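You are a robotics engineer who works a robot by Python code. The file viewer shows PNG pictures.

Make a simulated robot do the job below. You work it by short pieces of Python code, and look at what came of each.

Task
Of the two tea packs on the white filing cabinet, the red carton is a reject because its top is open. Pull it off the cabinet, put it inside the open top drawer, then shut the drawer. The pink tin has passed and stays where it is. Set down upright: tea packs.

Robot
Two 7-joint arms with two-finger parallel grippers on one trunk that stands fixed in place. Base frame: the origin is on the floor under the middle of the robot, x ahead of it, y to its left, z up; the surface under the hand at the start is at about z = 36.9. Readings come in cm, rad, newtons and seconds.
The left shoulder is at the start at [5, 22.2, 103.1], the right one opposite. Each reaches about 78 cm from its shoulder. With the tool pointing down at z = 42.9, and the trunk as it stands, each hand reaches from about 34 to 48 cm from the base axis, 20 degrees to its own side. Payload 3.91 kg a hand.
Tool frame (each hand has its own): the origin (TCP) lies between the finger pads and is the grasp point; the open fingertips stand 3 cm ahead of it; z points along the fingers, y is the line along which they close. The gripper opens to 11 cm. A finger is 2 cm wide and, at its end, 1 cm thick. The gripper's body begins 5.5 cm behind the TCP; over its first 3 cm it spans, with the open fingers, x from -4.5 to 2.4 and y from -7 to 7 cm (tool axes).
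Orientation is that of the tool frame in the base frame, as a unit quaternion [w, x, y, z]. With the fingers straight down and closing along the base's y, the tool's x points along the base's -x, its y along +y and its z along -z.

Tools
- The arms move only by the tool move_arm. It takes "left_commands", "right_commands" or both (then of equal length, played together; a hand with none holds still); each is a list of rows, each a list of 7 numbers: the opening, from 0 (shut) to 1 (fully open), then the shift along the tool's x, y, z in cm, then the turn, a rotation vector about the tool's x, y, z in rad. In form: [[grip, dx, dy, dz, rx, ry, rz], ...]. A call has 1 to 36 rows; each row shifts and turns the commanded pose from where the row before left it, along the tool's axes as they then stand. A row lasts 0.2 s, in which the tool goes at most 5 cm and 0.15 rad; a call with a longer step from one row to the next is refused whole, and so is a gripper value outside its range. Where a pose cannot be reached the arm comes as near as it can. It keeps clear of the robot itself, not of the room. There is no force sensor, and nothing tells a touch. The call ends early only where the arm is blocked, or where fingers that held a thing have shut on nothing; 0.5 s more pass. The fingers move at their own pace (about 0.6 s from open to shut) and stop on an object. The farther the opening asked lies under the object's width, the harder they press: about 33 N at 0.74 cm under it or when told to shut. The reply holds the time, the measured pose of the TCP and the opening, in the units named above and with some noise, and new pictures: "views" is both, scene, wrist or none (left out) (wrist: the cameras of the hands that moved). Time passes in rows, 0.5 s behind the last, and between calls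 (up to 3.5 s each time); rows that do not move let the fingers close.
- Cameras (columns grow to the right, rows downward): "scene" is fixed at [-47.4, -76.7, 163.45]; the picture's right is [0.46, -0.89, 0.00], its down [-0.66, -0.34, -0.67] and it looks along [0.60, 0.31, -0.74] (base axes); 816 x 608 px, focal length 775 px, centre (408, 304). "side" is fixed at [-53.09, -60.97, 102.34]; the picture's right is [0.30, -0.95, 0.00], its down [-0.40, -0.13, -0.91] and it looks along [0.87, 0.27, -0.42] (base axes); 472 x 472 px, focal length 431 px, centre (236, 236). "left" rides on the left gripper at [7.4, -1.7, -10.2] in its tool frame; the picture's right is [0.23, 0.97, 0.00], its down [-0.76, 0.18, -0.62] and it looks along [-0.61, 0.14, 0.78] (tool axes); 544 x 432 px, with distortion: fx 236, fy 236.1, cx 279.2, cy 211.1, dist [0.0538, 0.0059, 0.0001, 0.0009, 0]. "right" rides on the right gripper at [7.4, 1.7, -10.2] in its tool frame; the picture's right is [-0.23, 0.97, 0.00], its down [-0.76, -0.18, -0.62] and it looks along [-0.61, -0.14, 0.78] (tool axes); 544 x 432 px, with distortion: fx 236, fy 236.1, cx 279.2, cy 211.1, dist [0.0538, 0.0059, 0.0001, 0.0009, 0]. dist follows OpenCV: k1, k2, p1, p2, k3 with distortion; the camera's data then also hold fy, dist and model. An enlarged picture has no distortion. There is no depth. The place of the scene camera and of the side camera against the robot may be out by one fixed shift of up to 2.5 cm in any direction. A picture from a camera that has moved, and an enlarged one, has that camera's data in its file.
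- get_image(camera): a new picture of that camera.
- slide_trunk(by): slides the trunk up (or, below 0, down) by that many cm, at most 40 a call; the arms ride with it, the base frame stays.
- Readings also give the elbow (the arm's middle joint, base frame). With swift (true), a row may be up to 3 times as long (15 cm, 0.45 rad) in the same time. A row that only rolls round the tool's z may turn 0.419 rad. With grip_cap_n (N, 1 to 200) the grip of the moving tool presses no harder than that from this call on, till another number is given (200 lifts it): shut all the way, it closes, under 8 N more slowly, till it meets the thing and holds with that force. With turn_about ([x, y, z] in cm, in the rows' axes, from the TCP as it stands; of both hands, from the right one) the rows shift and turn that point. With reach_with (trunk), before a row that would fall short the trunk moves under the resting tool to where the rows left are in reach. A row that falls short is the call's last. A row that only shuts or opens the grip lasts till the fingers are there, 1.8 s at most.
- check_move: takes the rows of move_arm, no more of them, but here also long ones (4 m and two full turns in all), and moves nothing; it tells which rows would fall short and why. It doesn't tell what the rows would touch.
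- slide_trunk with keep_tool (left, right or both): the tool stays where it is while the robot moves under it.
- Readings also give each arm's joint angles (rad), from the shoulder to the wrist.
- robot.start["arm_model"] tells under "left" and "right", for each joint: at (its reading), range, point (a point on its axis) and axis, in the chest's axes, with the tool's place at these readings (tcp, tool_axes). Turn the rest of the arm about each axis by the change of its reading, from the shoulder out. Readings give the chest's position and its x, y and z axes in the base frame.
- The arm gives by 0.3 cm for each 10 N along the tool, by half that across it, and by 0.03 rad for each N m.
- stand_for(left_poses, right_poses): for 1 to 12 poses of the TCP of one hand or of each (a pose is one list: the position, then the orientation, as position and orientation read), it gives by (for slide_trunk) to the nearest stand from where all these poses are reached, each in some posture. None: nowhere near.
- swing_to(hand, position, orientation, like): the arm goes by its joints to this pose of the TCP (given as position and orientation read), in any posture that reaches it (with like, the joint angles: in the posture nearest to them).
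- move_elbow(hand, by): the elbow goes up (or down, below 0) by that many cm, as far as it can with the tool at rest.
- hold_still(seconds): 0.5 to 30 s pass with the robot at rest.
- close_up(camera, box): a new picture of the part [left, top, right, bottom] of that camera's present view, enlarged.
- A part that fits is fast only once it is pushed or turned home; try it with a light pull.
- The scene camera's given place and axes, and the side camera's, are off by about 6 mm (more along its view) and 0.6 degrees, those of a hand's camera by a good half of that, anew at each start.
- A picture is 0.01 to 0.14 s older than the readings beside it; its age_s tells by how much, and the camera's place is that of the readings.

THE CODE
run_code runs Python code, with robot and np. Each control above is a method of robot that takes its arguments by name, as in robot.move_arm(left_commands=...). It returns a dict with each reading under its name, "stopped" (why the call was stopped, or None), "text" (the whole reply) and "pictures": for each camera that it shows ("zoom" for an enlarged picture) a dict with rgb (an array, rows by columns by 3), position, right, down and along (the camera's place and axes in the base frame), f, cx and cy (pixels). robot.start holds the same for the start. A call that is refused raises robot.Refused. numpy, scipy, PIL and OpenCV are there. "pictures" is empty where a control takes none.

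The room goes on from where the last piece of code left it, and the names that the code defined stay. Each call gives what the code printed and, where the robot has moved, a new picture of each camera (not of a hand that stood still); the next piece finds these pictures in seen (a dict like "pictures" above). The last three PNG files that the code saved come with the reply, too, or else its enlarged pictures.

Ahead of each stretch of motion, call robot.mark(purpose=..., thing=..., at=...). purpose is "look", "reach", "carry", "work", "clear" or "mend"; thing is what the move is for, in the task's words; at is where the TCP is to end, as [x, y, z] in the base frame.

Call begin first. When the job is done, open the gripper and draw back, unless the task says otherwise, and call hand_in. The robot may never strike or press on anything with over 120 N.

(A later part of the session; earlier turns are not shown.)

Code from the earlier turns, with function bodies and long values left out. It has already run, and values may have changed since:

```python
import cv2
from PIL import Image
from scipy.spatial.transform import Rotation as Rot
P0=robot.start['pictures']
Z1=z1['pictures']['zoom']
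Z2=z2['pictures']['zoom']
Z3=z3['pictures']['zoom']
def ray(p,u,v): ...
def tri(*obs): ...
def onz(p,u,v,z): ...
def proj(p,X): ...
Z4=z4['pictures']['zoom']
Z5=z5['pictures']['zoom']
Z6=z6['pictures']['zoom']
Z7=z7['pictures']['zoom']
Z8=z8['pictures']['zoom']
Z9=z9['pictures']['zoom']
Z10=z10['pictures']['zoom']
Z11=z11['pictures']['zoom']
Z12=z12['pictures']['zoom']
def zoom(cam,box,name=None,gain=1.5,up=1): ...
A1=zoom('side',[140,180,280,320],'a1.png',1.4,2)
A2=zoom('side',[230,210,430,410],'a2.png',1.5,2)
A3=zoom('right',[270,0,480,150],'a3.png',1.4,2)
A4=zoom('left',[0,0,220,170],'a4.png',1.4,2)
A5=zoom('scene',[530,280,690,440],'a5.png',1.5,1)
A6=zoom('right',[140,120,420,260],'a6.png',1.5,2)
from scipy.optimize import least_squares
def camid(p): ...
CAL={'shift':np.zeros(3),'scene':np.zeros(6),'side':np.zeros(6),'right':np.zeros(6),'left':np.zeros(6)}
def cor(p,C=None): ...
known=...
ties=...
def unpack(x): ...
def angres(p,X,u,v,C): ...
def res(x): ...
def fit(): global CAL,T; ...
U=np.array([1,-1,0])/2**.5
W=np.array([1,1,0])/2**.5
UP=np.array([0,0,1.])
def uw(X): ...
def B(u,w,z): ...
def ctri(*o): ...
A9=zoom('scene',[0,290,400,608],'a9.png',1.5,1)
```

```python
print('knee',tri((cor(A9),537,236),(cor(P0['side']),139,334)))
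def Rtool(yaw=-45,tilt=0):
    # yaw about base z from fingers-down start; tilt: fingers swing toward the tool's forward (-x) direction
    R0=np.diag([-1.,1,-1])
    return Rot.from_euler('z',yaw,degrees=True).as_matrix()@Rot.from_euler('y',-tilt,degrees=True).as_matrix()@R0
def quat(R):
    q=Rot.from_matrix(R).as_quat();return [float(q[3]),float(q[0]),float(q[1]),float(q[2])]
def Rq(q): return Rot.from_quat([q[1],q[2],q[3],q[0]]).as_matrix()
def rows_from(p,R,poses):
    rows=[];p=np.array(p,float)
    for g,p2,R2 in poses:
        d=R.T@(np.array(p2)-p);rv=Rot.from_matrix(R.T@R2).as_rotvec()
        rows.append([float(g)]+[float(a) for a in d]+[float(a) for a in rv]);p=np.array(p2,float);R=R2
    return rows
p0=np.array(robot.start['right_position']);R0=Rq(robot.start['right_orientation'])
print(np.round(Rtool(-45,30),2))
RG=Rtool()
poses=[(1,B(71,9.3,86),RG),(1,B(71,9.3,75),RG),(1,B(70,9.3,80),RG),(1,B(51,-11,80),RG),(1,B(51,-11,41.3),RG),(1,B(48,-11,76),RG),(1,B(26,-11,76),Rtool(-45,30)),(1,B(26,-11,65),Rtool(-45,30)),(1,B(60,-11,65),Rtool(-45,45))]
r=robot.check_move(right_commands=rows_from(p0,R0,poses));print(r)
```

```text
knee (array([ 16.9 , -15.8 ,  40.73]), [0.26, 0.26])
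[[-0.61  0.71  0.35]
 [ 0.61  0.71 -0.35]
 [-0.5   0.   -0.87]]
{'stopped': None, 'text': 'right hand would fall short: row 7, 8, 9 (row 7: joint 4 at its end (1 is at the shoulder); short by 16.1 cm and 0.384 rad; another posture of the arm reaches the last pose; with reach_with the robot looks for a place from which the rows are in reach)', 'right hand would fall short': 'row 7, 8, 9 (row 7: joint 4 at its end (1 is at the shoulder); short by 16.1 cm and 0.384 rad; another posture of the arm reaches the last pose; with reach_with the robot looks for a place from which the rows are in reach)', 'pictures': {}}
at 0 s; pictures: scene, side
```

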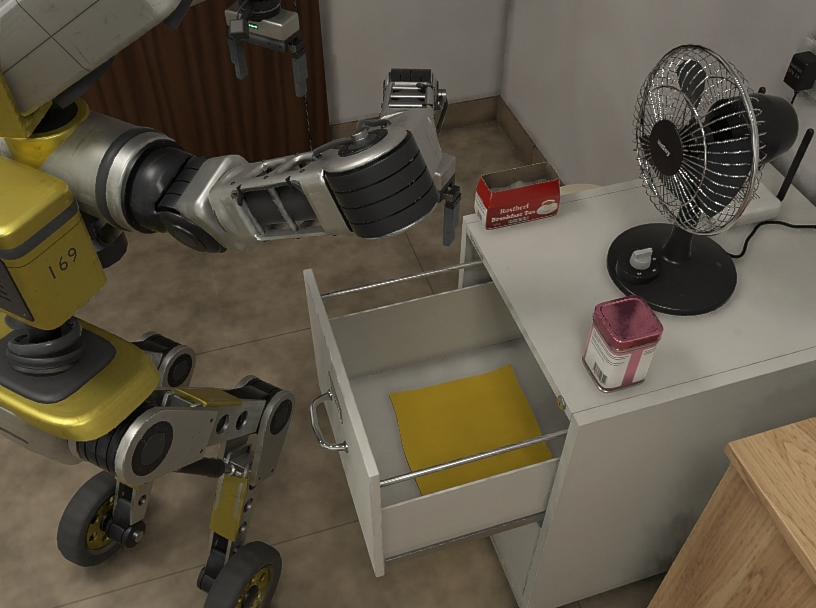

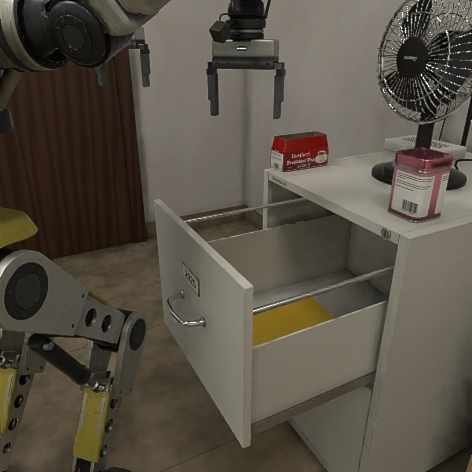

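```python
from scipy.spatial.transform import Slerp
def ease(n):
    t=np.arange(1,n+1)/n;return (1-np.cos(np.pi*t))/2
def bez(P,t):
    P=[np.array(p,float) for p in P]
    while len(P)>1:P=[(1-t)*a+t*b for a,b in zip(P,P[1:])]
    return P[0]
def along(pts,ss):
    pts=np.array(pts);L=np.r_[0,np.cumsum(np.linalg.norm(np.diff(pts,axis=0),axis=1))]
    return [np.array([np.interp(s*L[-1],L,pts[:,i]) for i in range(3)]) for s in ss]
def curve(P,Ra,Rb,ga,gb,n):
    pts=[bez(P,t) for t in np.linspace(0,1,200)];ss=ease(n)
    sl=Slerp([0,1],Rot.from_matrix([Ra,Rb]))
    return [(ga+(gb-ga)*s,p,sl(min(s,1)).as_matrix()) for s,p in zip(ss,along(pts,ss))]
cmd={'p':p0.copy(),'R':R0.copy()}
def go(poses,check=True,**kw):
    rows=rows_from(cmd['p'],cmd['R'],poses);a=np.array(rows)
    print('rows',len(rows),'max step',np.linalg.norm(a[:,1:4],axis=1).max().round(2),np.linalg.norm(a[:,4:],axis=1).max().round(3))
    if check:
        c=robot.check_move(right_commands=rows);print(c['text'])
        if 'would fall short' in c['text']: return None
    r=robot.move_arm(right_commands=rows,**kw)
    cmd['p']=np.array(poses[-1][1],float);cmd['R']=poses[-1][2]
    print(r['text']);print('uw',uw(r['right_position']),'elbow uw',uw(r['right_elbow']))
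    return r
pre=B(70.9,9.3,84.5)
robot.mark(purpose='reach',thing='red carton',at=[float(a) for a in B(70.9,9.3,75)])
r=go(curve([p0,B(66,6.5,90.5),pre],R0,RG,1,1,12))
```

```text
rows 12 max step 4.02 0.101
every row is in reach
time: 4.8
left_position: [46.65, -1.07, 93.48]
left_orientation: [0.0, -0.001, 1.0, 0.0]
left_gripper_width: 11.01
left_joint angles: [1.485, 0.082, -1.115, 1.33, 1.367, -1.981, 1.187]
left_elbow: [34.75, 23.14, 101.23]
right_position: [56.89, -43.48, 84.53]
right_orientation: [-0.002, 0.383, 0.924, -0.001]
right_gripper_width: 11.0
right_joint angles: [1.513, 0.742, -1.396, 0.724, 1.442, -1.632, 0.761]
right_elbow: [28.27, -40.9, 102.09]
right joints allow a turn about the tool's z of: [2.269, -3.665]
trunk travel left (down, up): [-27.3, 21.0]
chest position: [0.04, -0.03, 102.98]
chest axes: [[1.0, 0.0, -0.0001], [0.0, 1.0, -0.0001], [0.0001, 0.0001, 1.0]]
uw [70.97  9.48 84.53] elbow uw [ 48.91  -8.93 102.09]
at 5 s; pictures: scene, right, side
```

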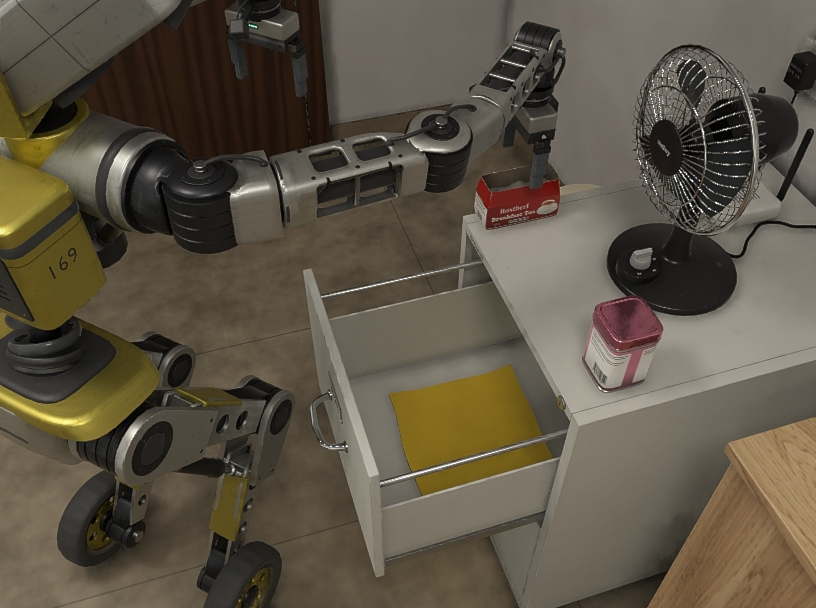

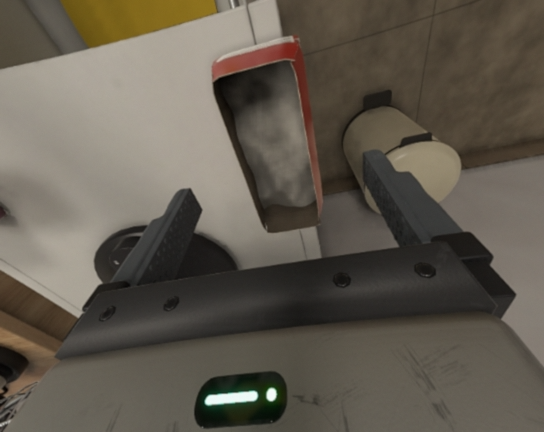

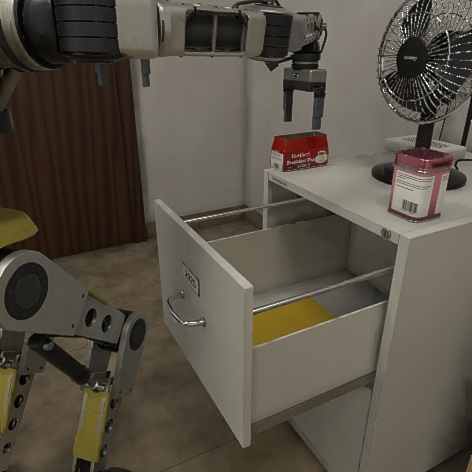

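```python
def overlay(z,pts,name,gain=1.0,lines=()):
    im=np.ascontiguousarray(np.clip(z['rgb'].astype(float)*gain,0,255).astype(np.uint8));q=cor(z)
    for X in pts:
        a=proj(q,X);cv2.circle(im,(int(round(a[0])),int(round(a[1]))),4,(0,255,0),1)
    for X,Y in lines:
        a=proj(q,X);b=proj(q,Y);cv2.line(im,tuple(int(round(t)) for t in a),tuple(int(round(t)) for t in b),(0,255,255),1)
    Image.fromarray(im).save(name)
pts=[T['cTopFF'],T['cTopFB'],T['cTopNF'],B(77.15,6.82,79),T['cabfar'],T['seamfar']]+[B(u,w,76.05) for u in(64.3,77.6) for w in (6.25,12.4)]
C1=zoom('right',[130,0,420,250],None,1.4,2);overlay(C1,pts,'c1.png')
pr=np.array(r['right_position'])
C2=zoom('side',[255,90,345,180],None,1.5,2);overlay(C2,pts+[pr+W*5.5-3*UP,pr-W*5.5-3*UP],'c2.png')
```

```text
at 5 s; pictures: c1.png, c2.png
```

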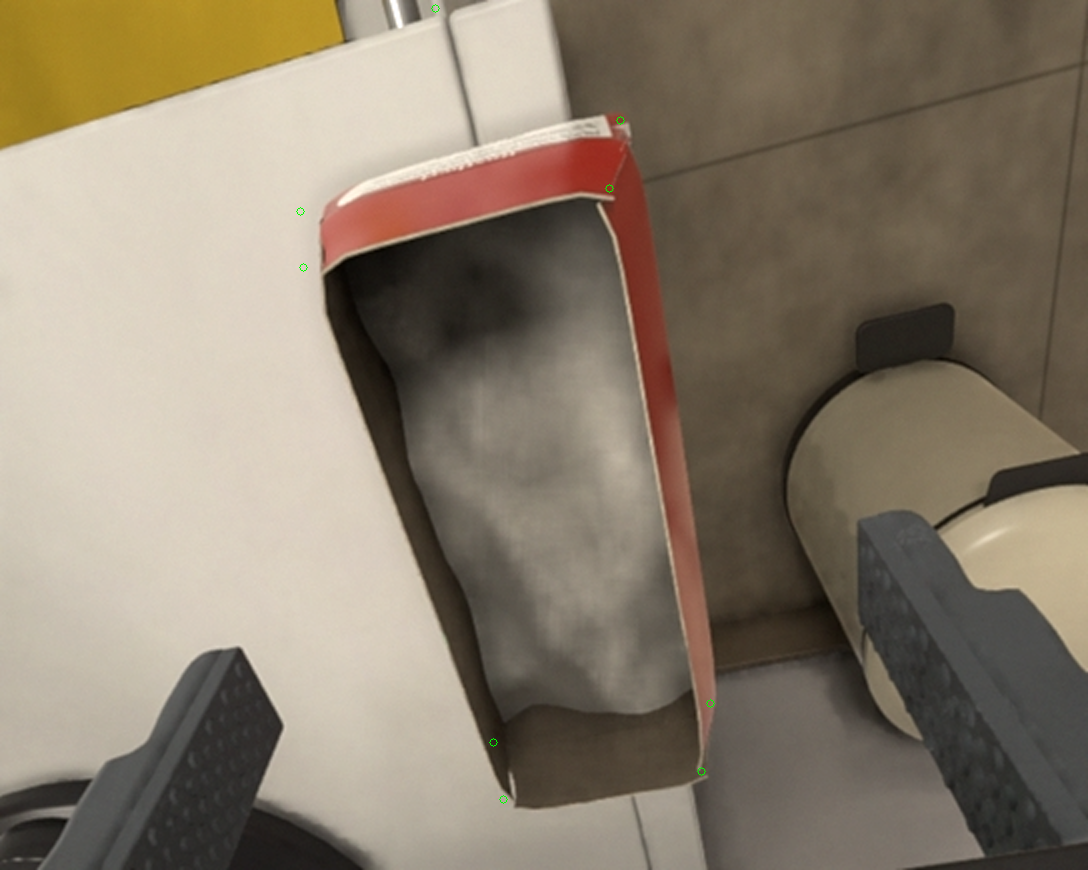

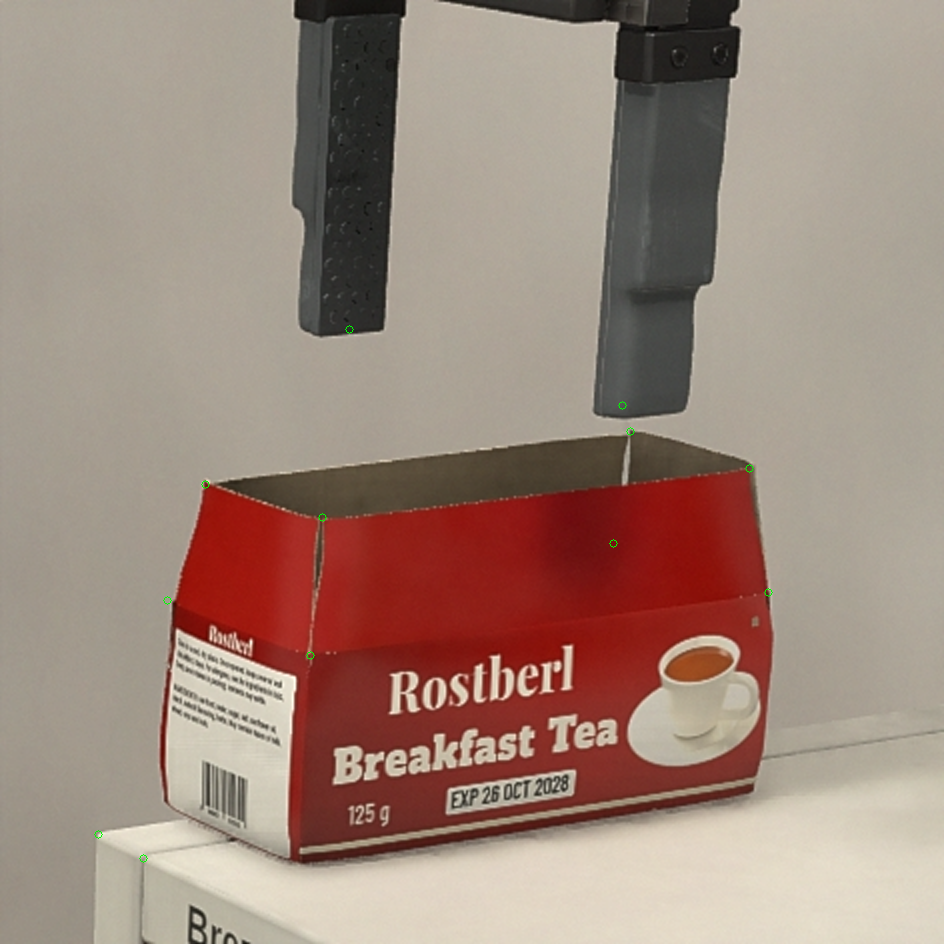

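```python
gp=B(70.9,9.3,74.9)
poses=curve([cmd['p'],gp],RG,RG,1,0.85,6)+[(0.85,gp,RG),(0,gp,RG)]
r=go(poses,grip_cap_n=12)
```

```text
rows 8 max step 2.4 0.0
every row is in reach
time: 8.6
left_position: [46.64, -1.08, 93.48]
left_orientation: [0.0, -0.001, 1.0, 0.0]
left_gripper_width: 11.01
left_joint angles: [1.485, 0.082, -1.115, 1.33, 1.367, -1.981, 1.187]
left_elbow: [34.75, 23.14, 101.23]
right_position: [56.86, -43.61, 74.92]
right_orientation: [0.002, 0.382, 0.924, -0.001]
right_gripper_width: 6.51
right_joint angles: [1.328, 0.696, -1.367, 0.648, 1.419, -1.449, 0.724]
right_elbow: [28.56, -39.64, 97.87]
right joints allow a turn about the tool's z of: [2.269, -3.665]
trunk travel left (down, up): [-27.3, 21.0]
chest position: [0.03, -0.05, 102.98]
chest axes: [[1.0, 0.0, -0.0001], [0.0, 1.0, 0.0001], [0.0001, -0.0001, 1.0]]
uw [71.04  9.37 74.92] elbow uw [48.22 -7.83 97.87]
at 9 s; pictures: scene, right, side
```

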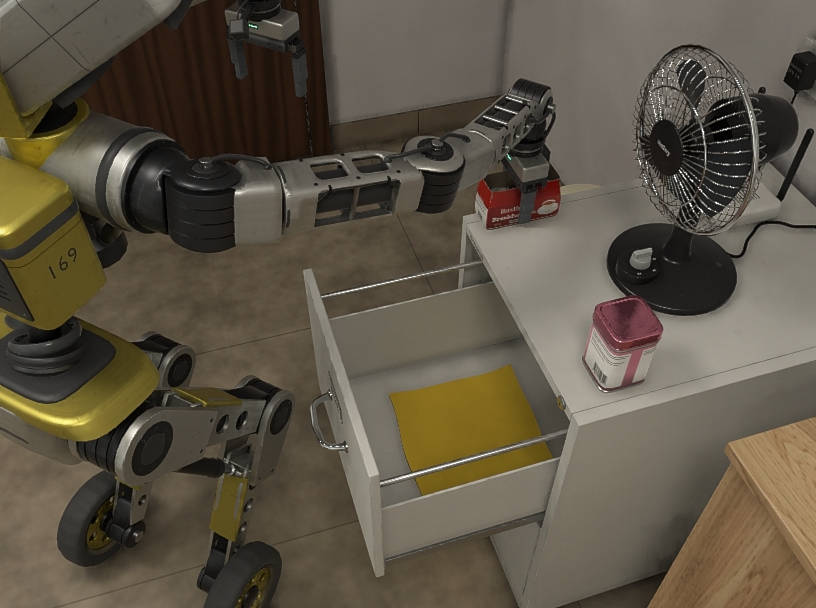

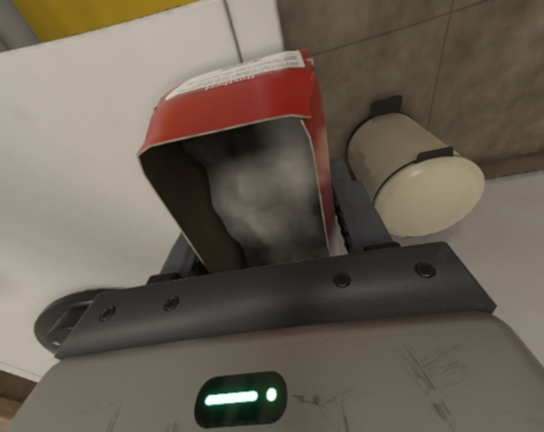

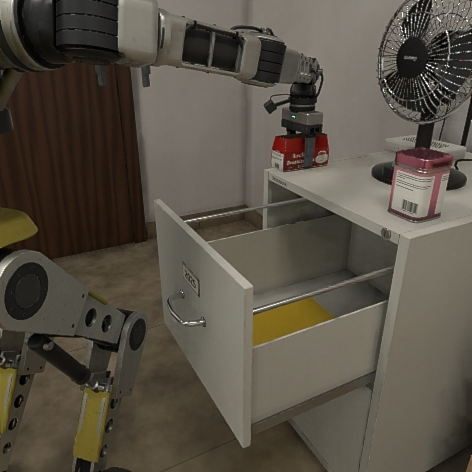

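```python
def rounded(P,rad):
    P=[np.array(p,float) for p in P];out=[P[0]]
    for i in range(1,len(P)-1):
        a=P[i-1]-P[i];b=P[i+1]-P[i];ra,rb=rad[i-1] if isinstance(rad[i-1],tuple) else (rad[i-1],)*2
        s=P[i]+a/np.linalg.norm(a)*ra;e=P[i]+b/np.linalg.norm(b)*rb
        out+=[bez([s,P[i],e],t) for t in np.linspace(0,1,30)]
    return out+[P[-1]]
mid=B(51.3,-9,50)
pts=rounded([gp,gp+4.5*UP,B(51.3,-9,79.4),mid],[(3.5,5),(9,9)])
poses=[(0,p,RG) for p in along(pts,ease(25))]
for g,p,R in poses: print(uw(p),end=' ')
print(robot.check_move(right_commands=rows_from(cmd['p'],cmd['R'],poses+[(0,B(51.3,-9,41),RG)]))['text'])
C3=zoom('side',[255,90,345,180],'c3.png',1.5,2)
```

```text
[70.9   9.3  75.12] [70.9   9.3  75.78] [70.82  9.23 76.85] [70.31  8.75 78.15] [69.14  7.65 79.07] [67.53  6.15 79.39] [65.66  4.41 79.4 ] [63.59  2.47 79.4 ] [61.35  0.38 79.4 ] [58.97 -1.84 79.4 ] [56.49 -4.15 79.29] [54.07 -6.41 78.29] [52.24 -8.12 75.91] [51.42 -8.89 72.65] [51.3  -9.   69.27] [51.3  -9.   66.01] [51.3  -9.   62.94] [51.3  -9.   60.11] [51.3  -9.   57.56] [51.3  -9.   55.32] [51.3  -9.   53.45] [51.3  -9.   51.96] [51.3  -9.   50.88] [51.3  -9.   50.22] [51.3 -9.  50. ] every row is in reach
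at 9 s; pictures: scene, side, c3.png
```

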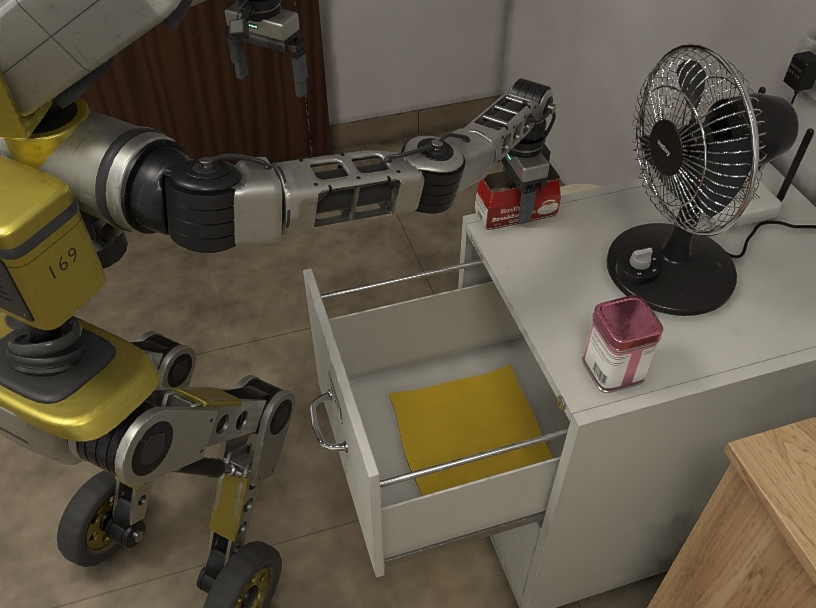

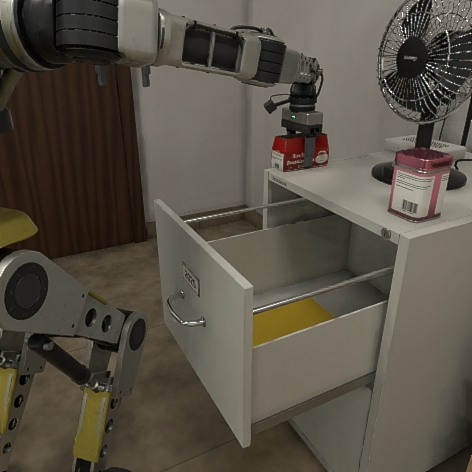

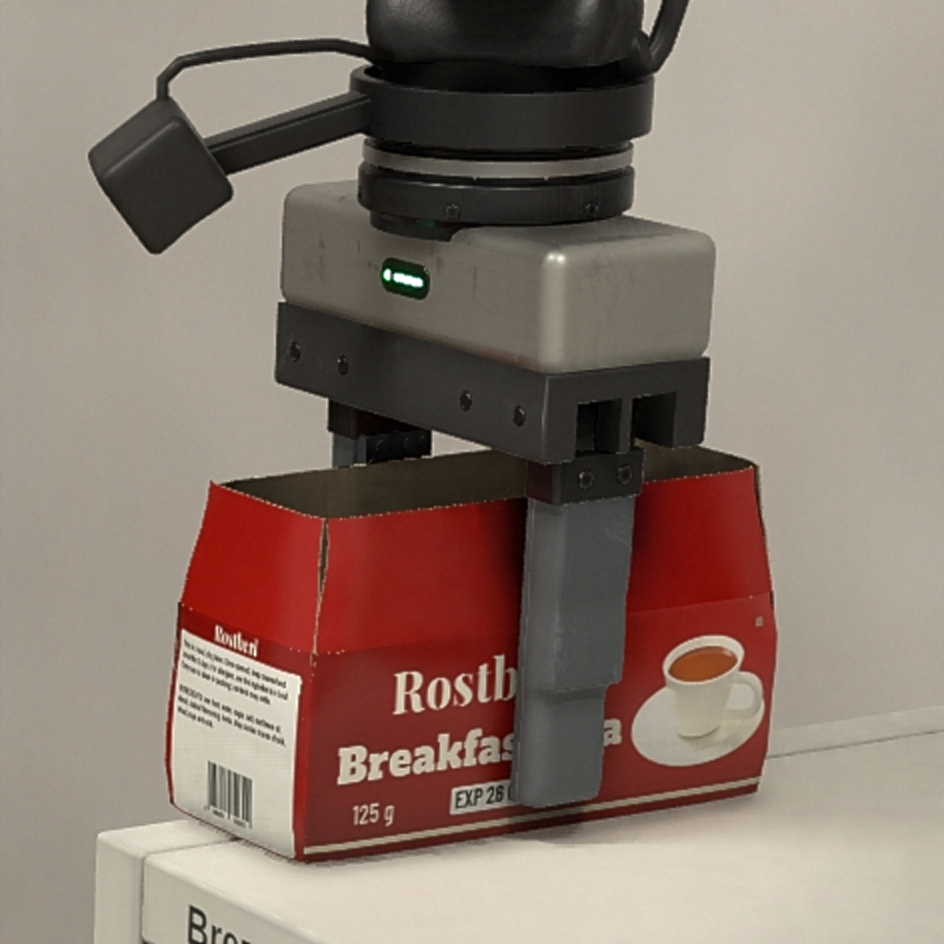

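```python
robot.mark(purpose='carry',thing='red carton',at=[float(a) for a in B(51.3,-9,41.2)])
r=go(poses,check=False)
```

```text
rows 25 max step 3.46 0.0
time: 14.1
left_position: [46.65, -1.08, 93.47]
left_orientation: [0.0, -0.001, 1.0, 0.0]
left_gripper_width: 11.01
left_joint angles: [1.485, 0.08, -1.115, 1.33, 1.367, -1.983, 1.187]
left_elbow: [34.59, 22.93, 101.39]
right_position: [30.03, -42.6, 50.08]
right_orientation: [-0.001, 0.382, 0.924, -0.001]
right_gripper_width: 6.51
right_joint angles: [0.782, 1.143, -1.778, 1.424, 1.262, -0.623, 1.262]
right_elbow: [14.59, -48.66, 92.91]
right joints allow a turn about the tool's z of: [1.745, -4.363]
trunk travel left (down, up): [-27.3, 21.0]
chest position: [0.04, -0.05, 102.93]
chest axes: [[1.0, 0.0, -0.0001], [0.0, 1.0, 0.0001], [0.0001, -0.0001, 1.0]]
uw [51.36 -8.89 50.08] elbow uw [ 44.72 -24.09  92.91]
at 14 s; pictures: scene, right, side
```

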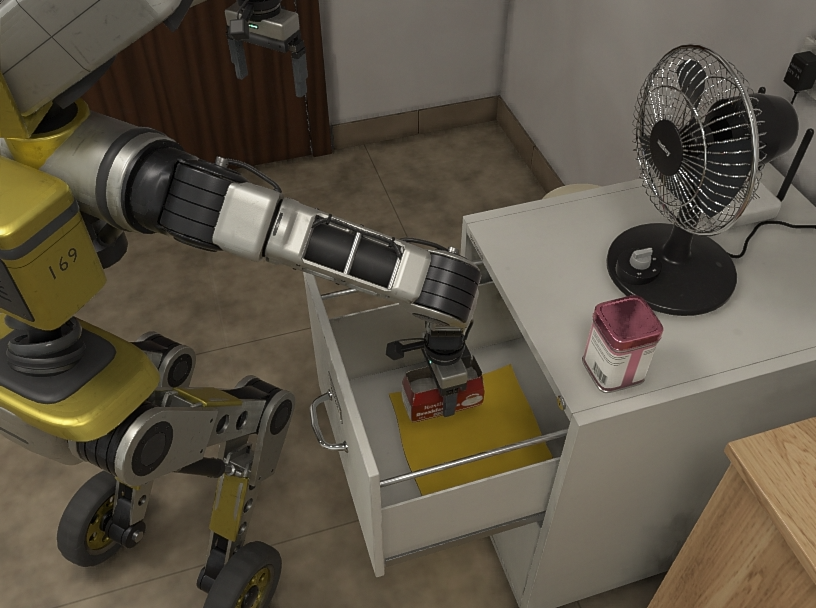

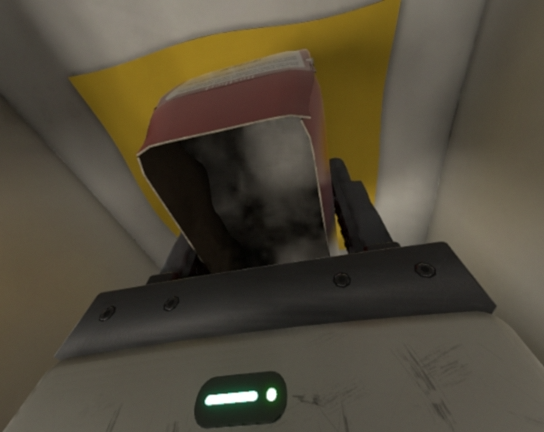

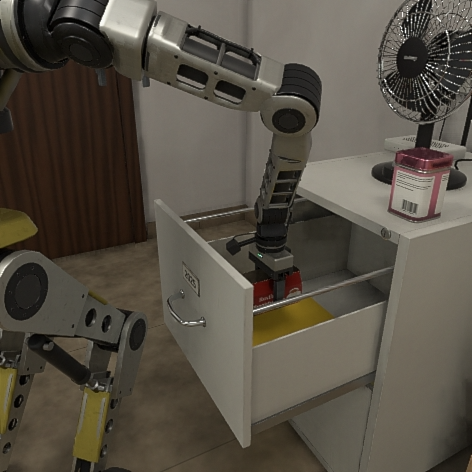

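```python
D1=zoom('right',[40,0,440,150],'d1.png',1.7,2)
H=seen['right']
print('far front',ctri((H,400,-1),(Z4,279,414),(A3,227,447)))
print('near front',ctri((H,69,76),(Z7,124,-3)))
print(uw(onz(cor(H),69,76,37.2)),uw(onz(cor(H),230,36,37.2)))
D2=zoom('side',[230,230,350,350],'d2.png',1.6,2)
```

```text
far front (array([44.47,  1.56, 37.22]), [0.27, 0.14, 0.14])
near front (array([ 43.88, -24.36,  37.49]), [0.29, 0.29])
[ 43.59 -24.52  37.2 ] [ 43.76 -10.79  37.2 ]
at 14 s; pictures: d1.png, d2.png
```

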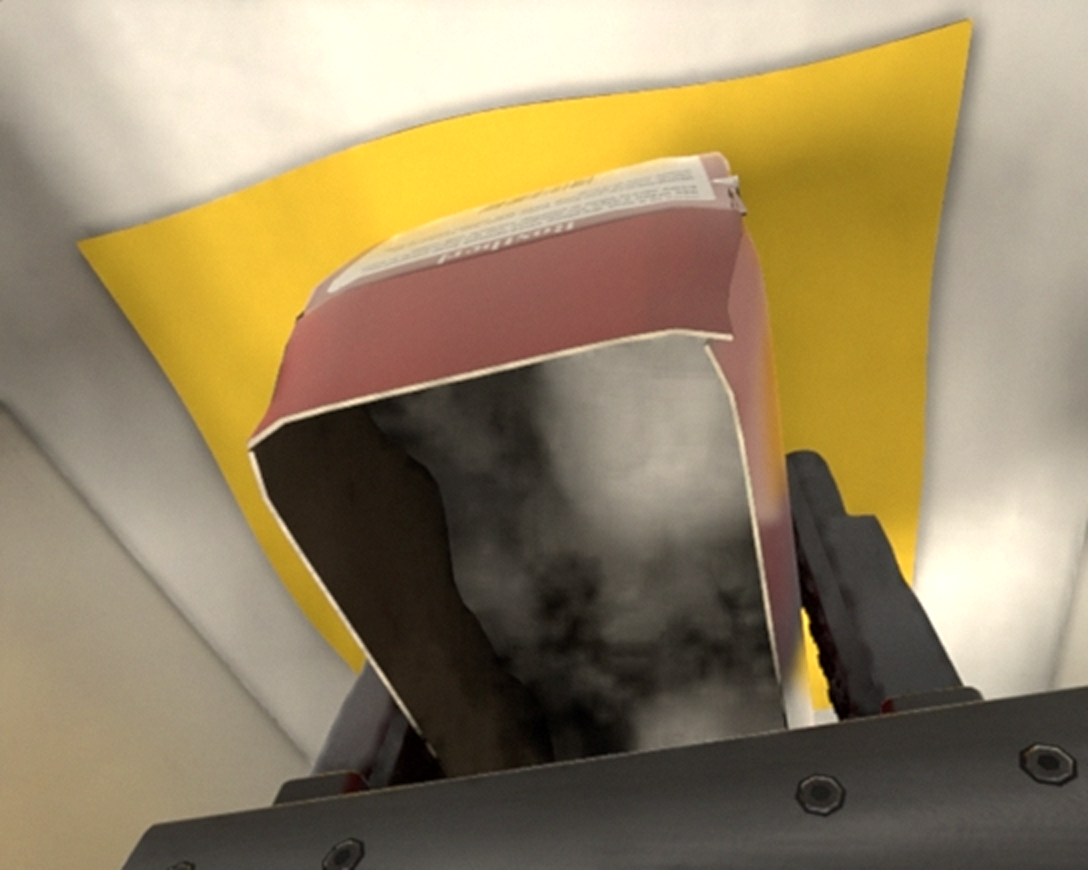

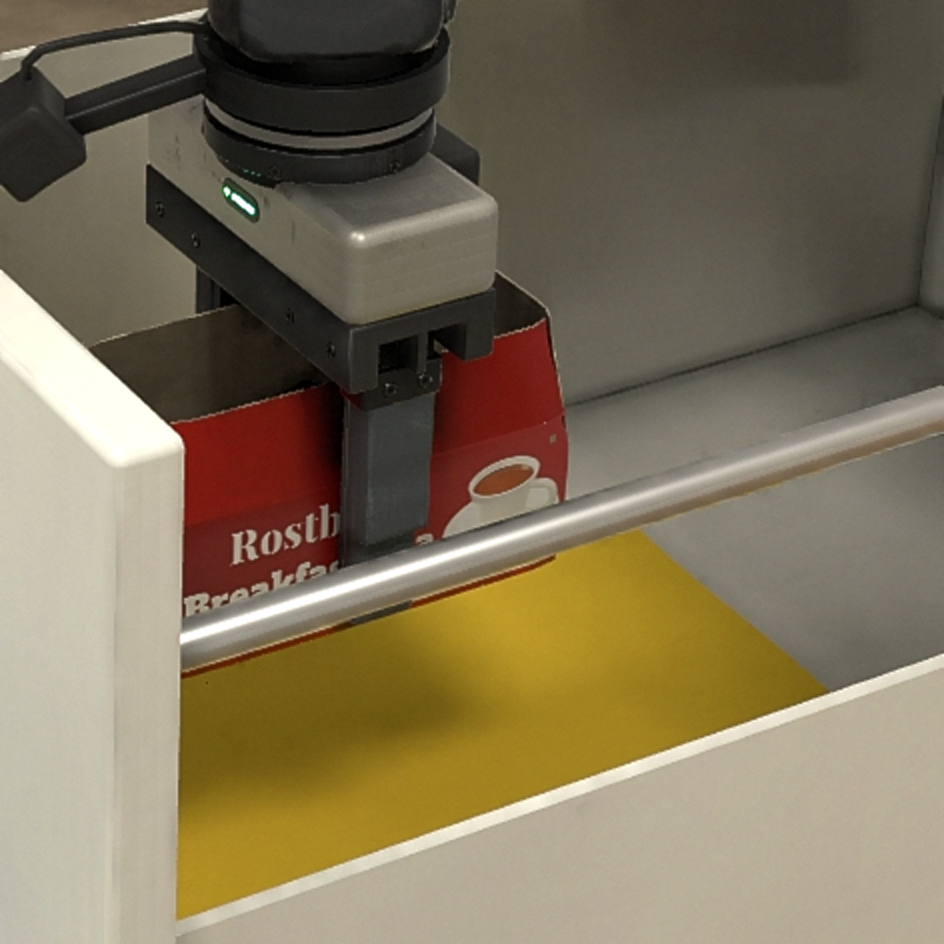

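```python
pl=B(51.5,-9,41.1)
r=go(curve([cmd['p'],pl],RG,RG,0,0,8))
E1=zoom('scene',[380,340,520,445],'e1.png',1.6,1)
```

```text
rows 8 max step 1.7 0.0
every row is in reach
time: 16.0
left_position: [46.63, -1.06, 93.48]
left_orientation: [0.0, -0.001, 1.0, 0.0]
left_gripper_width: 11.01
left_joint angles: [1.485, 0.082, -1.115, 1.33, 1.367, -1.983, 1.187]
left_elbow: [34.59, 22.93, 101.39]
right_position: [30.05, -42.75, 41.3]
right_orientation: [-0.001, 0.382, 0.924, -0.001]
right_gripper_width: 6.51
right_joint angles: [0.607, 0.867, -1.723, 0.972, 1.484, -0.49, 0.995]
right_elbow: [16.8, -43.75, 85.77]
right joints allow a turn about the tool's z of: [1.92, -4.014]
trunk travel left (down, up): [-27.3, 21.0]
chest position: [0.02, -0.03, 102.94]
chest axes: [[1.0, 0.0, 0.0001], [0.0, 1.0, -0.0001], [-0.0001, 0.0001, 1.0]]
uw [51.48 -8.98 41.3 ] elbow uw [ 42.82 -19.06  85.77]
at 16 s; pictures: scene, right, side, e1.png
```

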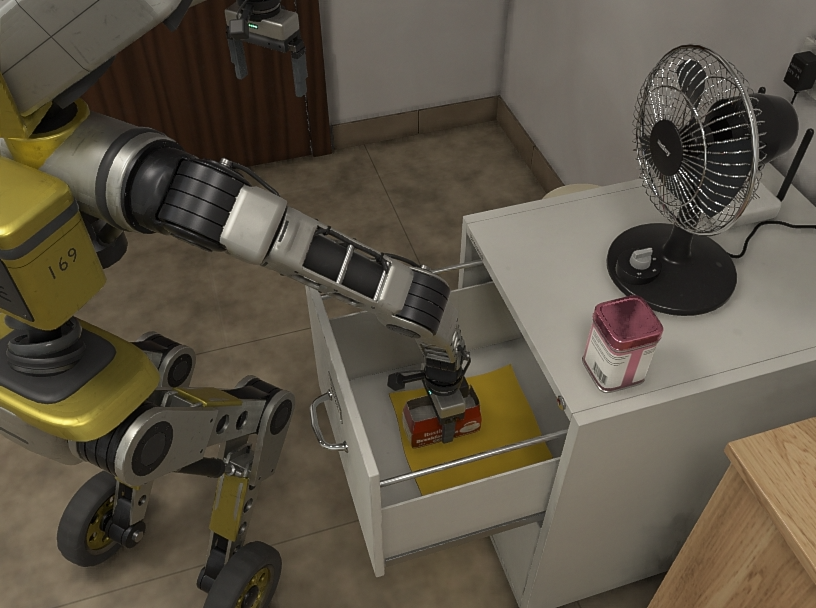

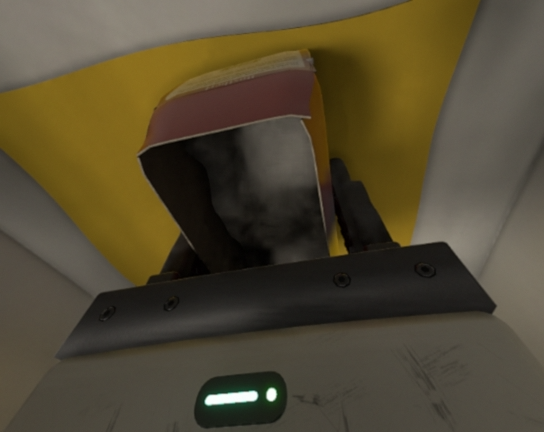

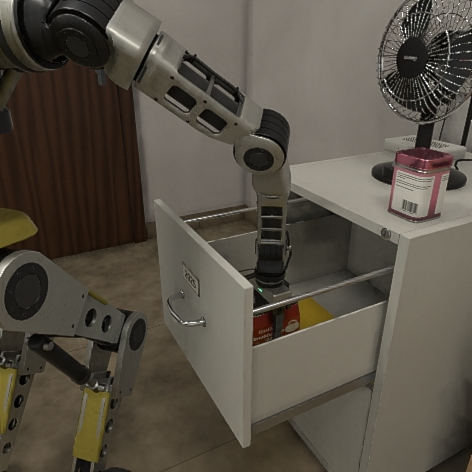

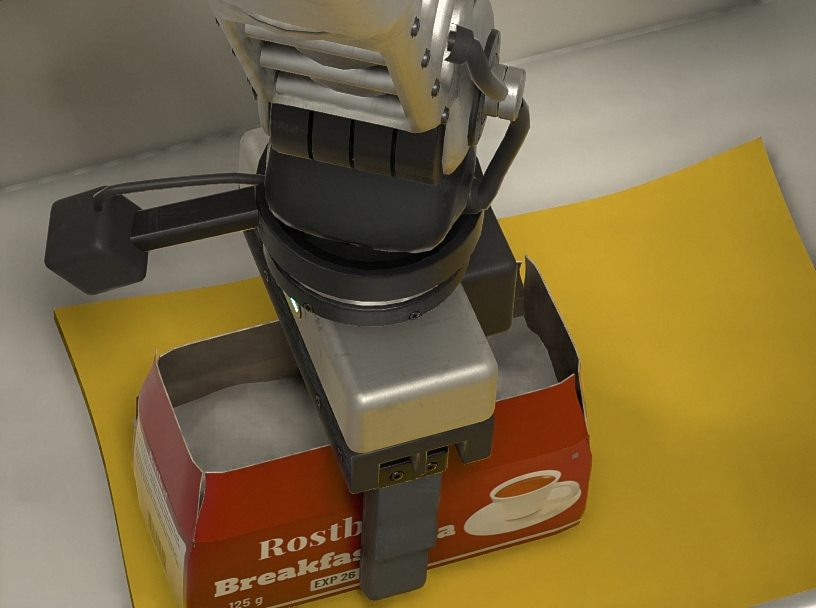

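```python
print('hip',tri((cor(A9),292,302),(cor(P0['side']),27,292)))
print('pelvis edge',onz(cor(A9),304,175,64),onz(cor(A9),190,288,64))
def topush(wp,wover,tilt_over,tilt_end,dz=0,z0=41.1,n=22,g0=0.85):
    P=[B(51.5,-9,z0),B(51.5,-9,z0+9) if z0<45 else B(51.5,-9,z0+2),B(47,(-9+wover)/2,74.5),B(27.5,wover,74.5),B(27.5,wp,67.8)]
    pts=rounded(P,[(1,5),(9,8),(3.5,4)])
    out=[]
    for p in along(pts,ease(n)):
        u,w,z=uw(p)
        if u>29: t=tilt_over*np.clip((46-u)/14,0,1)
        else: t=tilt_over+(tilt_end-tilt_over)*np.clip((73.5-z)/5.7,0,1)
        g=g0*(1-np.clip((z-55)/15,0,1)) if u>40 else 0
        out.append((g,p-dz*UP,Rtool(-45,t)))
    return out
def tst(name,ps,dz,wp,te):
    ps=ps+[(0,B(60,wp,67.8-dz),Rtool(-45,te))]
    d=min(np.linalg.norm(p-19*R[:,2]-np.array([5,-22.2,103])) for g,p,R in ps)
    print(name,round(d,1),robot.check_move(right_commands=rows_from(cmd['p'],cmd['R'],ps))['text'])
tst('no trunk tiltback',topush(-18,-18,-20,0),0,-18,15)
tst('no trunk wide',topush(-22,-27,0,10),0,-22,15)
tst('trunk10',topush(-16,-16,15,15,10,51.1),10,-16,15)
tst('trunk14',topush(-16,-16,15,15,14,55.1),14,-16,15)
tst('trunk14 t10',topush(-16,-16,10,10,14,55.1),14,-16,10)
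tst('trunk18',topush(-16,-16,12,12,18,59.1),18,-16,12)
```

```text
hip (array([-10.79, -16.51,  68.56]), [0.04, 0.04])
pelvis edge [ 0.98 -6.53 64.  ] [-11.69  -5.8   64.  ]
no trunk tiltback 18.8 right hand would fall short: row 17, 18, 19, 20, 21, 22, 23 (row 17: joint 4 at its end (1 is at the shoulder); short by 1.8 cm and 0.0 rad; another posture of the arm reaches the last pose; with reach_with the robot looks for a place from which the rows are in reach)
no trunk wide 19.1 right hand would fall short: row 15, 16, 17, 18, 19, 20, 21, 22, 23 (row 15: joint 4 at its end (1 is at the shoulder); short by 1.0 cm and 0.0 rad; another posture of the arm reaches the last pose; with reach_with the robot looks for a place from which the rows are in reach)
trunk10 21.4 right hand would fall short: row 16 (row 16: joint 4 at its end (1 is at the shoulder); short by 1.5 cm and 0.017 rad; another posture of the arm reaches the last pose; with reach_with the robot looks for a place from which the rows are in reach)
trunk14 25.2 every row is in reach
trunk14 t10 25.2 every row is in reach
trunk18 29.2 every row is in reach
at 16 s; pictures: scene, side
```

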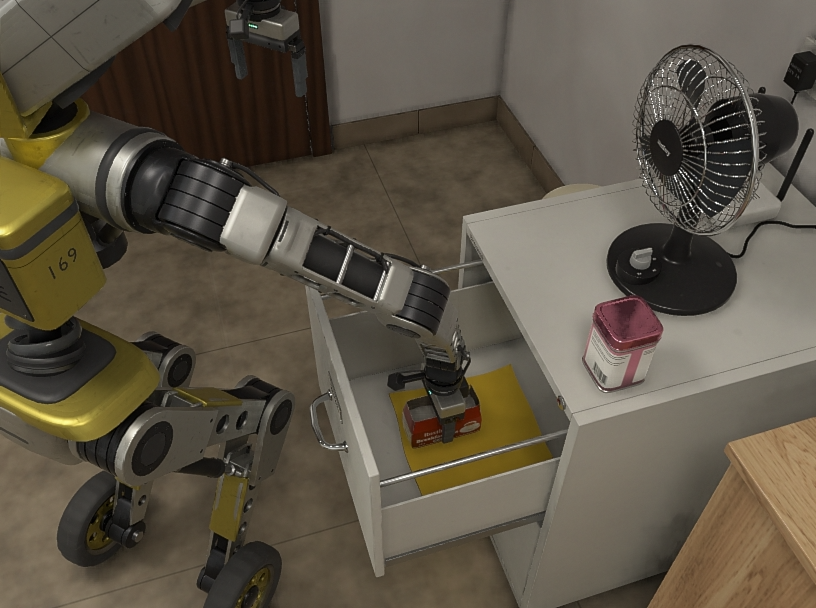

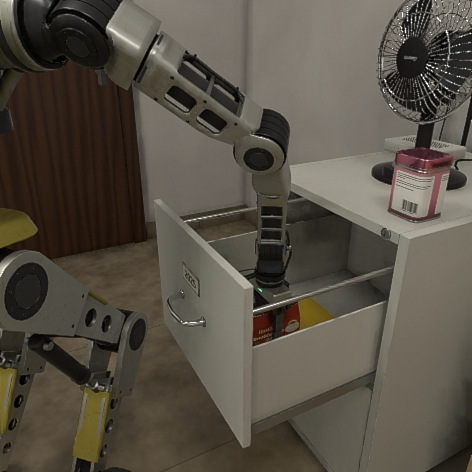

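```python
robot.mark(purpose='clear',thing='red carton',at=[float(a) for a in pl+14*UP])
r=robot.move_arm(right_commands=[[0.95,0,0,0,0,0,0]]);print(r['right_gripper_width'],r['right_position'],r['stopped'])
if r['right_gripper_width']>9.5:
    r=robot.slide_trunk(by=14);print(r['text']);cmd['p']=cmd['p']+14*UP
print(uw(r['right_position']),uw(cmd['p']))
```

```text
10.43 [30.13, -42.76, 41.14] None
time: 18.9
left_position: [46.49, -0.99, 107.41]
left_orientation: [0.0, -0.001, 1.0, 0.0]
left_gripper_width: 11.01
left_joint angles: [1.489, 0.084, -1.124, 1.33, 1.374, -1.974, 1.189]
left_elbow: [34.92, 23.09, 115.66]
right_position: [30.12, -42.8, 55.1]
right_orientation: [-0.001, 0.382, 0.924, -0.001]
right_gripper_width: 10.43
right_joint angles: [0.62, 0.855, -1.759, 0.955, 1.517, -0.475, 0.983]
right_elbow: [17.16, -43.63, 99.77]
trunk travel left (down, up): [-41.3, 7.0]
chest position: [0.1, -0.01, 116.98]
chest axes: [[1.0, 0.0, 0.0], [0.0, 1.0, 0.0], [0.0, 0.0, 1.0]]
[51.56 -8.97 55.1 ] [51.5 -9.  55.1]
at 19 s; pictures: scene, right, left, side
```

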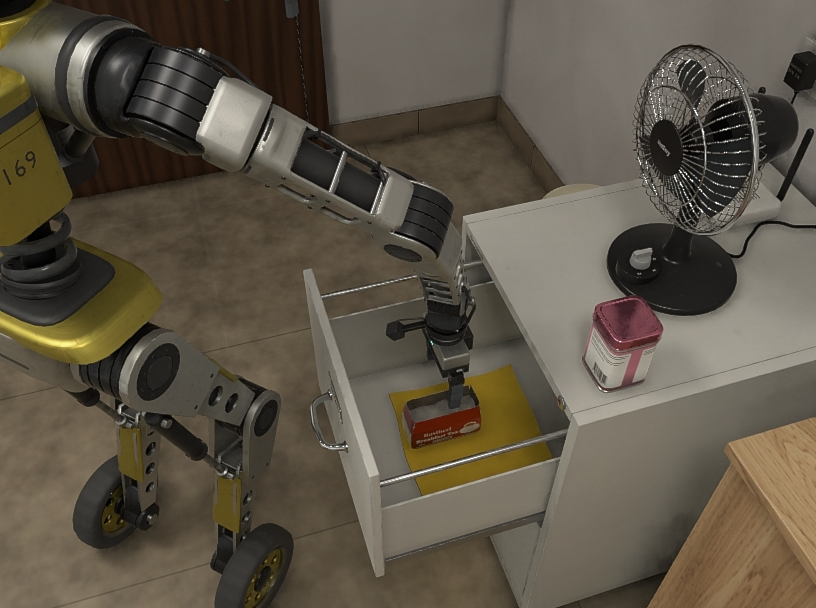

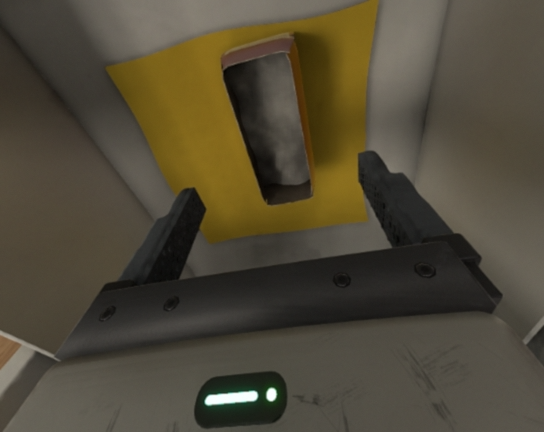

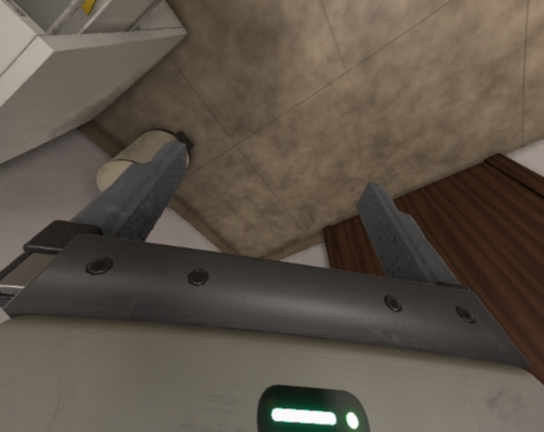

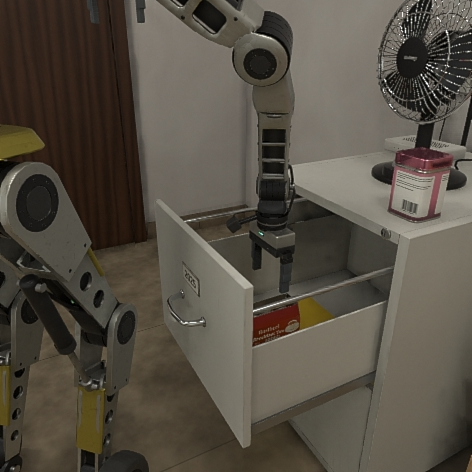

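```python
ps=topush(-17,-17,12,12,0,55.1,n=18,g0=0.95)
for g,p,R in ps:
    tip=p+R@np.array([-1,0,3]);camp=p+R@np.array([8.2,1.7,-8.3])
    print(round(g,2),uw(p),'tip',uw(tip),'cam',uw(camp))
RP=Rtool(-45,12)
print(robot.check_move(right_commands=rows_from(cmd['p'],cmd['R'],ps+[(0,B(60.5,-17,67.8),RP)]))['text'])
F1=zoom('scene',[380,350,520,455],'f1.png',1.6,1)
```

```text
0.92 [51.5  -9.   55.43] tip [52.5  -9.   52.43] cam [43.3  -7.3  63.73]
0.86 [51.48 -9.02 56.41] tip [52.48 -9.02 53.41] cam [43.28 -7.32 64.71]
0.76 [51.21 -9.26 57.96] tip [52.21 -9.26 54.96] cam [43.01 -7.56 66.26]
0.63 [50.73 -9.68 60.03] tip [51.73 -9.68 57.03] cam [42.53 -7.98 68.33]
0.47 [ 50.09 -10.26  62.56] tip [ 51.09 -10.26  59.56] cam [41.89 -8.56 70.86]
0.29 [ 49.33 -10.93  65.49] tip [ 50.33 -10.93  62.49] cam [41.13 -9.23 73.79]
0.09 [ 48.28 -11.7   68.65] tip [ 49.28 -11.7   65.65] cam [ 40.08 -10.    76.95]
0.0 [ 46.38 -12.62  71.61] tip [ 47.38 -12.62  68.61] cam [ 38.18 -10.92  79.91]
0.0 [ 43.43 -13.59  73.7 ] tip [ 44.55 -13.59  70.74] cam [ 34.92 -11.89  81.68]
0 [ 39.87 -14.46  74.48] tip [ 41.14 -14.46  71.58] cam [ 30.95 -12.76  81.99]
0 [ 36.3 -15.2  74.5] tip [ 37.72 -15.2   71.68] cam [ 26.98 -13.5   81.53]
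0 [ 32.94 -15.88  74.5 ] tip [ 34.5  -15.88  71.75] cam [ 23.28 -14.18  81.05]
0 [ 29.91 -16.51  74.39] tip [ 31.51 -16.51  71.67] cam [ 20.17 -14.81  80.81]
0 [ 27.92 -16.91  72.82] tip [ 29.53 -16.91  70.09] cam [ 18.18 -15.21  79.23]
0 [ 27.5  -17.    70.71] tip [ 29.1  -17.    67.98] cam [ 17.76 -15.3   77.12]
0 [ 27.5  -17.    69.11] tip [ 29.1  -17.    66.38] cam [ 17.75 -15.3   75.52]
0 [ 27.5  -17.    68.13] tip [ 29.1 -17.   65.4] cam [ 17.75 -15.3   74.54]
0 [ 27.5 -17.   67.8] tip [ 29.1  -17.    65.07] cam [ 17.75 -15.3   74.21]
every row is in reach
at 19 s; pictures: scene, side, f1.png
```

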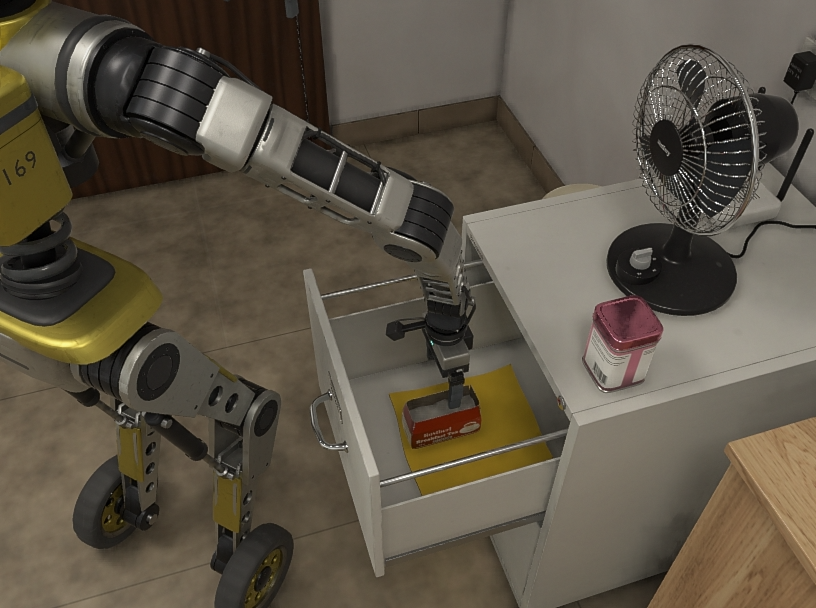

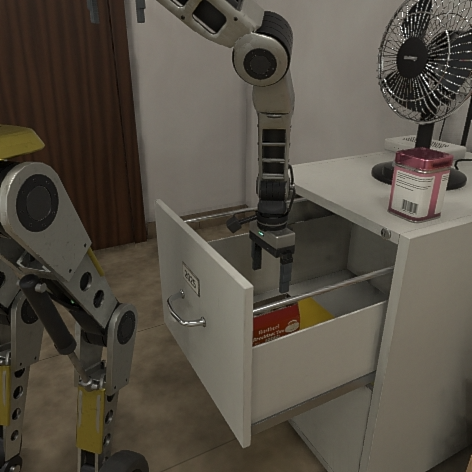

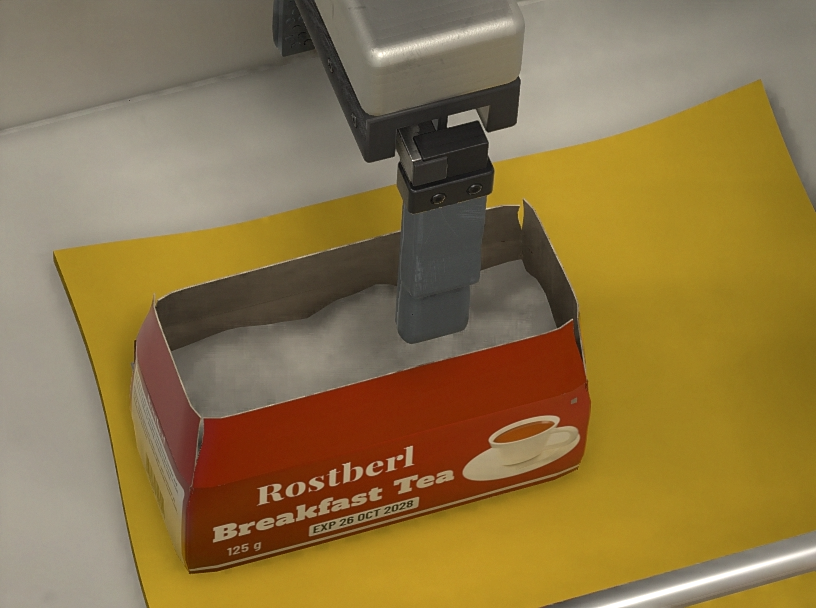

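```python
G=0.15
ps=[(max(g,G),p,R) for g,p,R in ps]
robot.mark(purpose='reach',thing='top drawer',at=[float(a) for a in ps[-1][1]])
r=go(ps,check=False)
```

```text
rows 18 max step 3.75 0.053
time: 22.9
left_position: [46.55, -1.1, 107.55]
left_orientation: [0.0, -0.001, 1.0, 0.0]
left_gripper_width: 11.01
left_joint angles: [1.491, 0.084, -1.124, 1.33, 1.374, -1.976, 1.189]
left_elbow: [34.92, 23.09, 115.66]
right_position: [7.41, -31.28, 67.82]
right_orientation: [0.098, 0.382, 0.918, -0.04]
right_gripper_width: 4.41
right_joint angles: [0.426, 1.215, -2.07, 2.154, -0.19, -1.089, 2.635]
right_elbow: [9.06, -49.59, 105.94]
right joints allow a turn about the tool's z of: [0.524, -5.76]
trunk travel left (down, up): [-41.3, 7.0]
chest position: [0.1, -0.01, 116.99]
chest axes: [[1.0, 0.0, 0.0], [0.0, 1.0, 0.0], [0.0, 0.0, 1.0]]
uw [ 27.36 -16.88  67.82] elbow uw [ 41.47 -28.66 105.94]
at 23 s; pictures: scene, right, side
```

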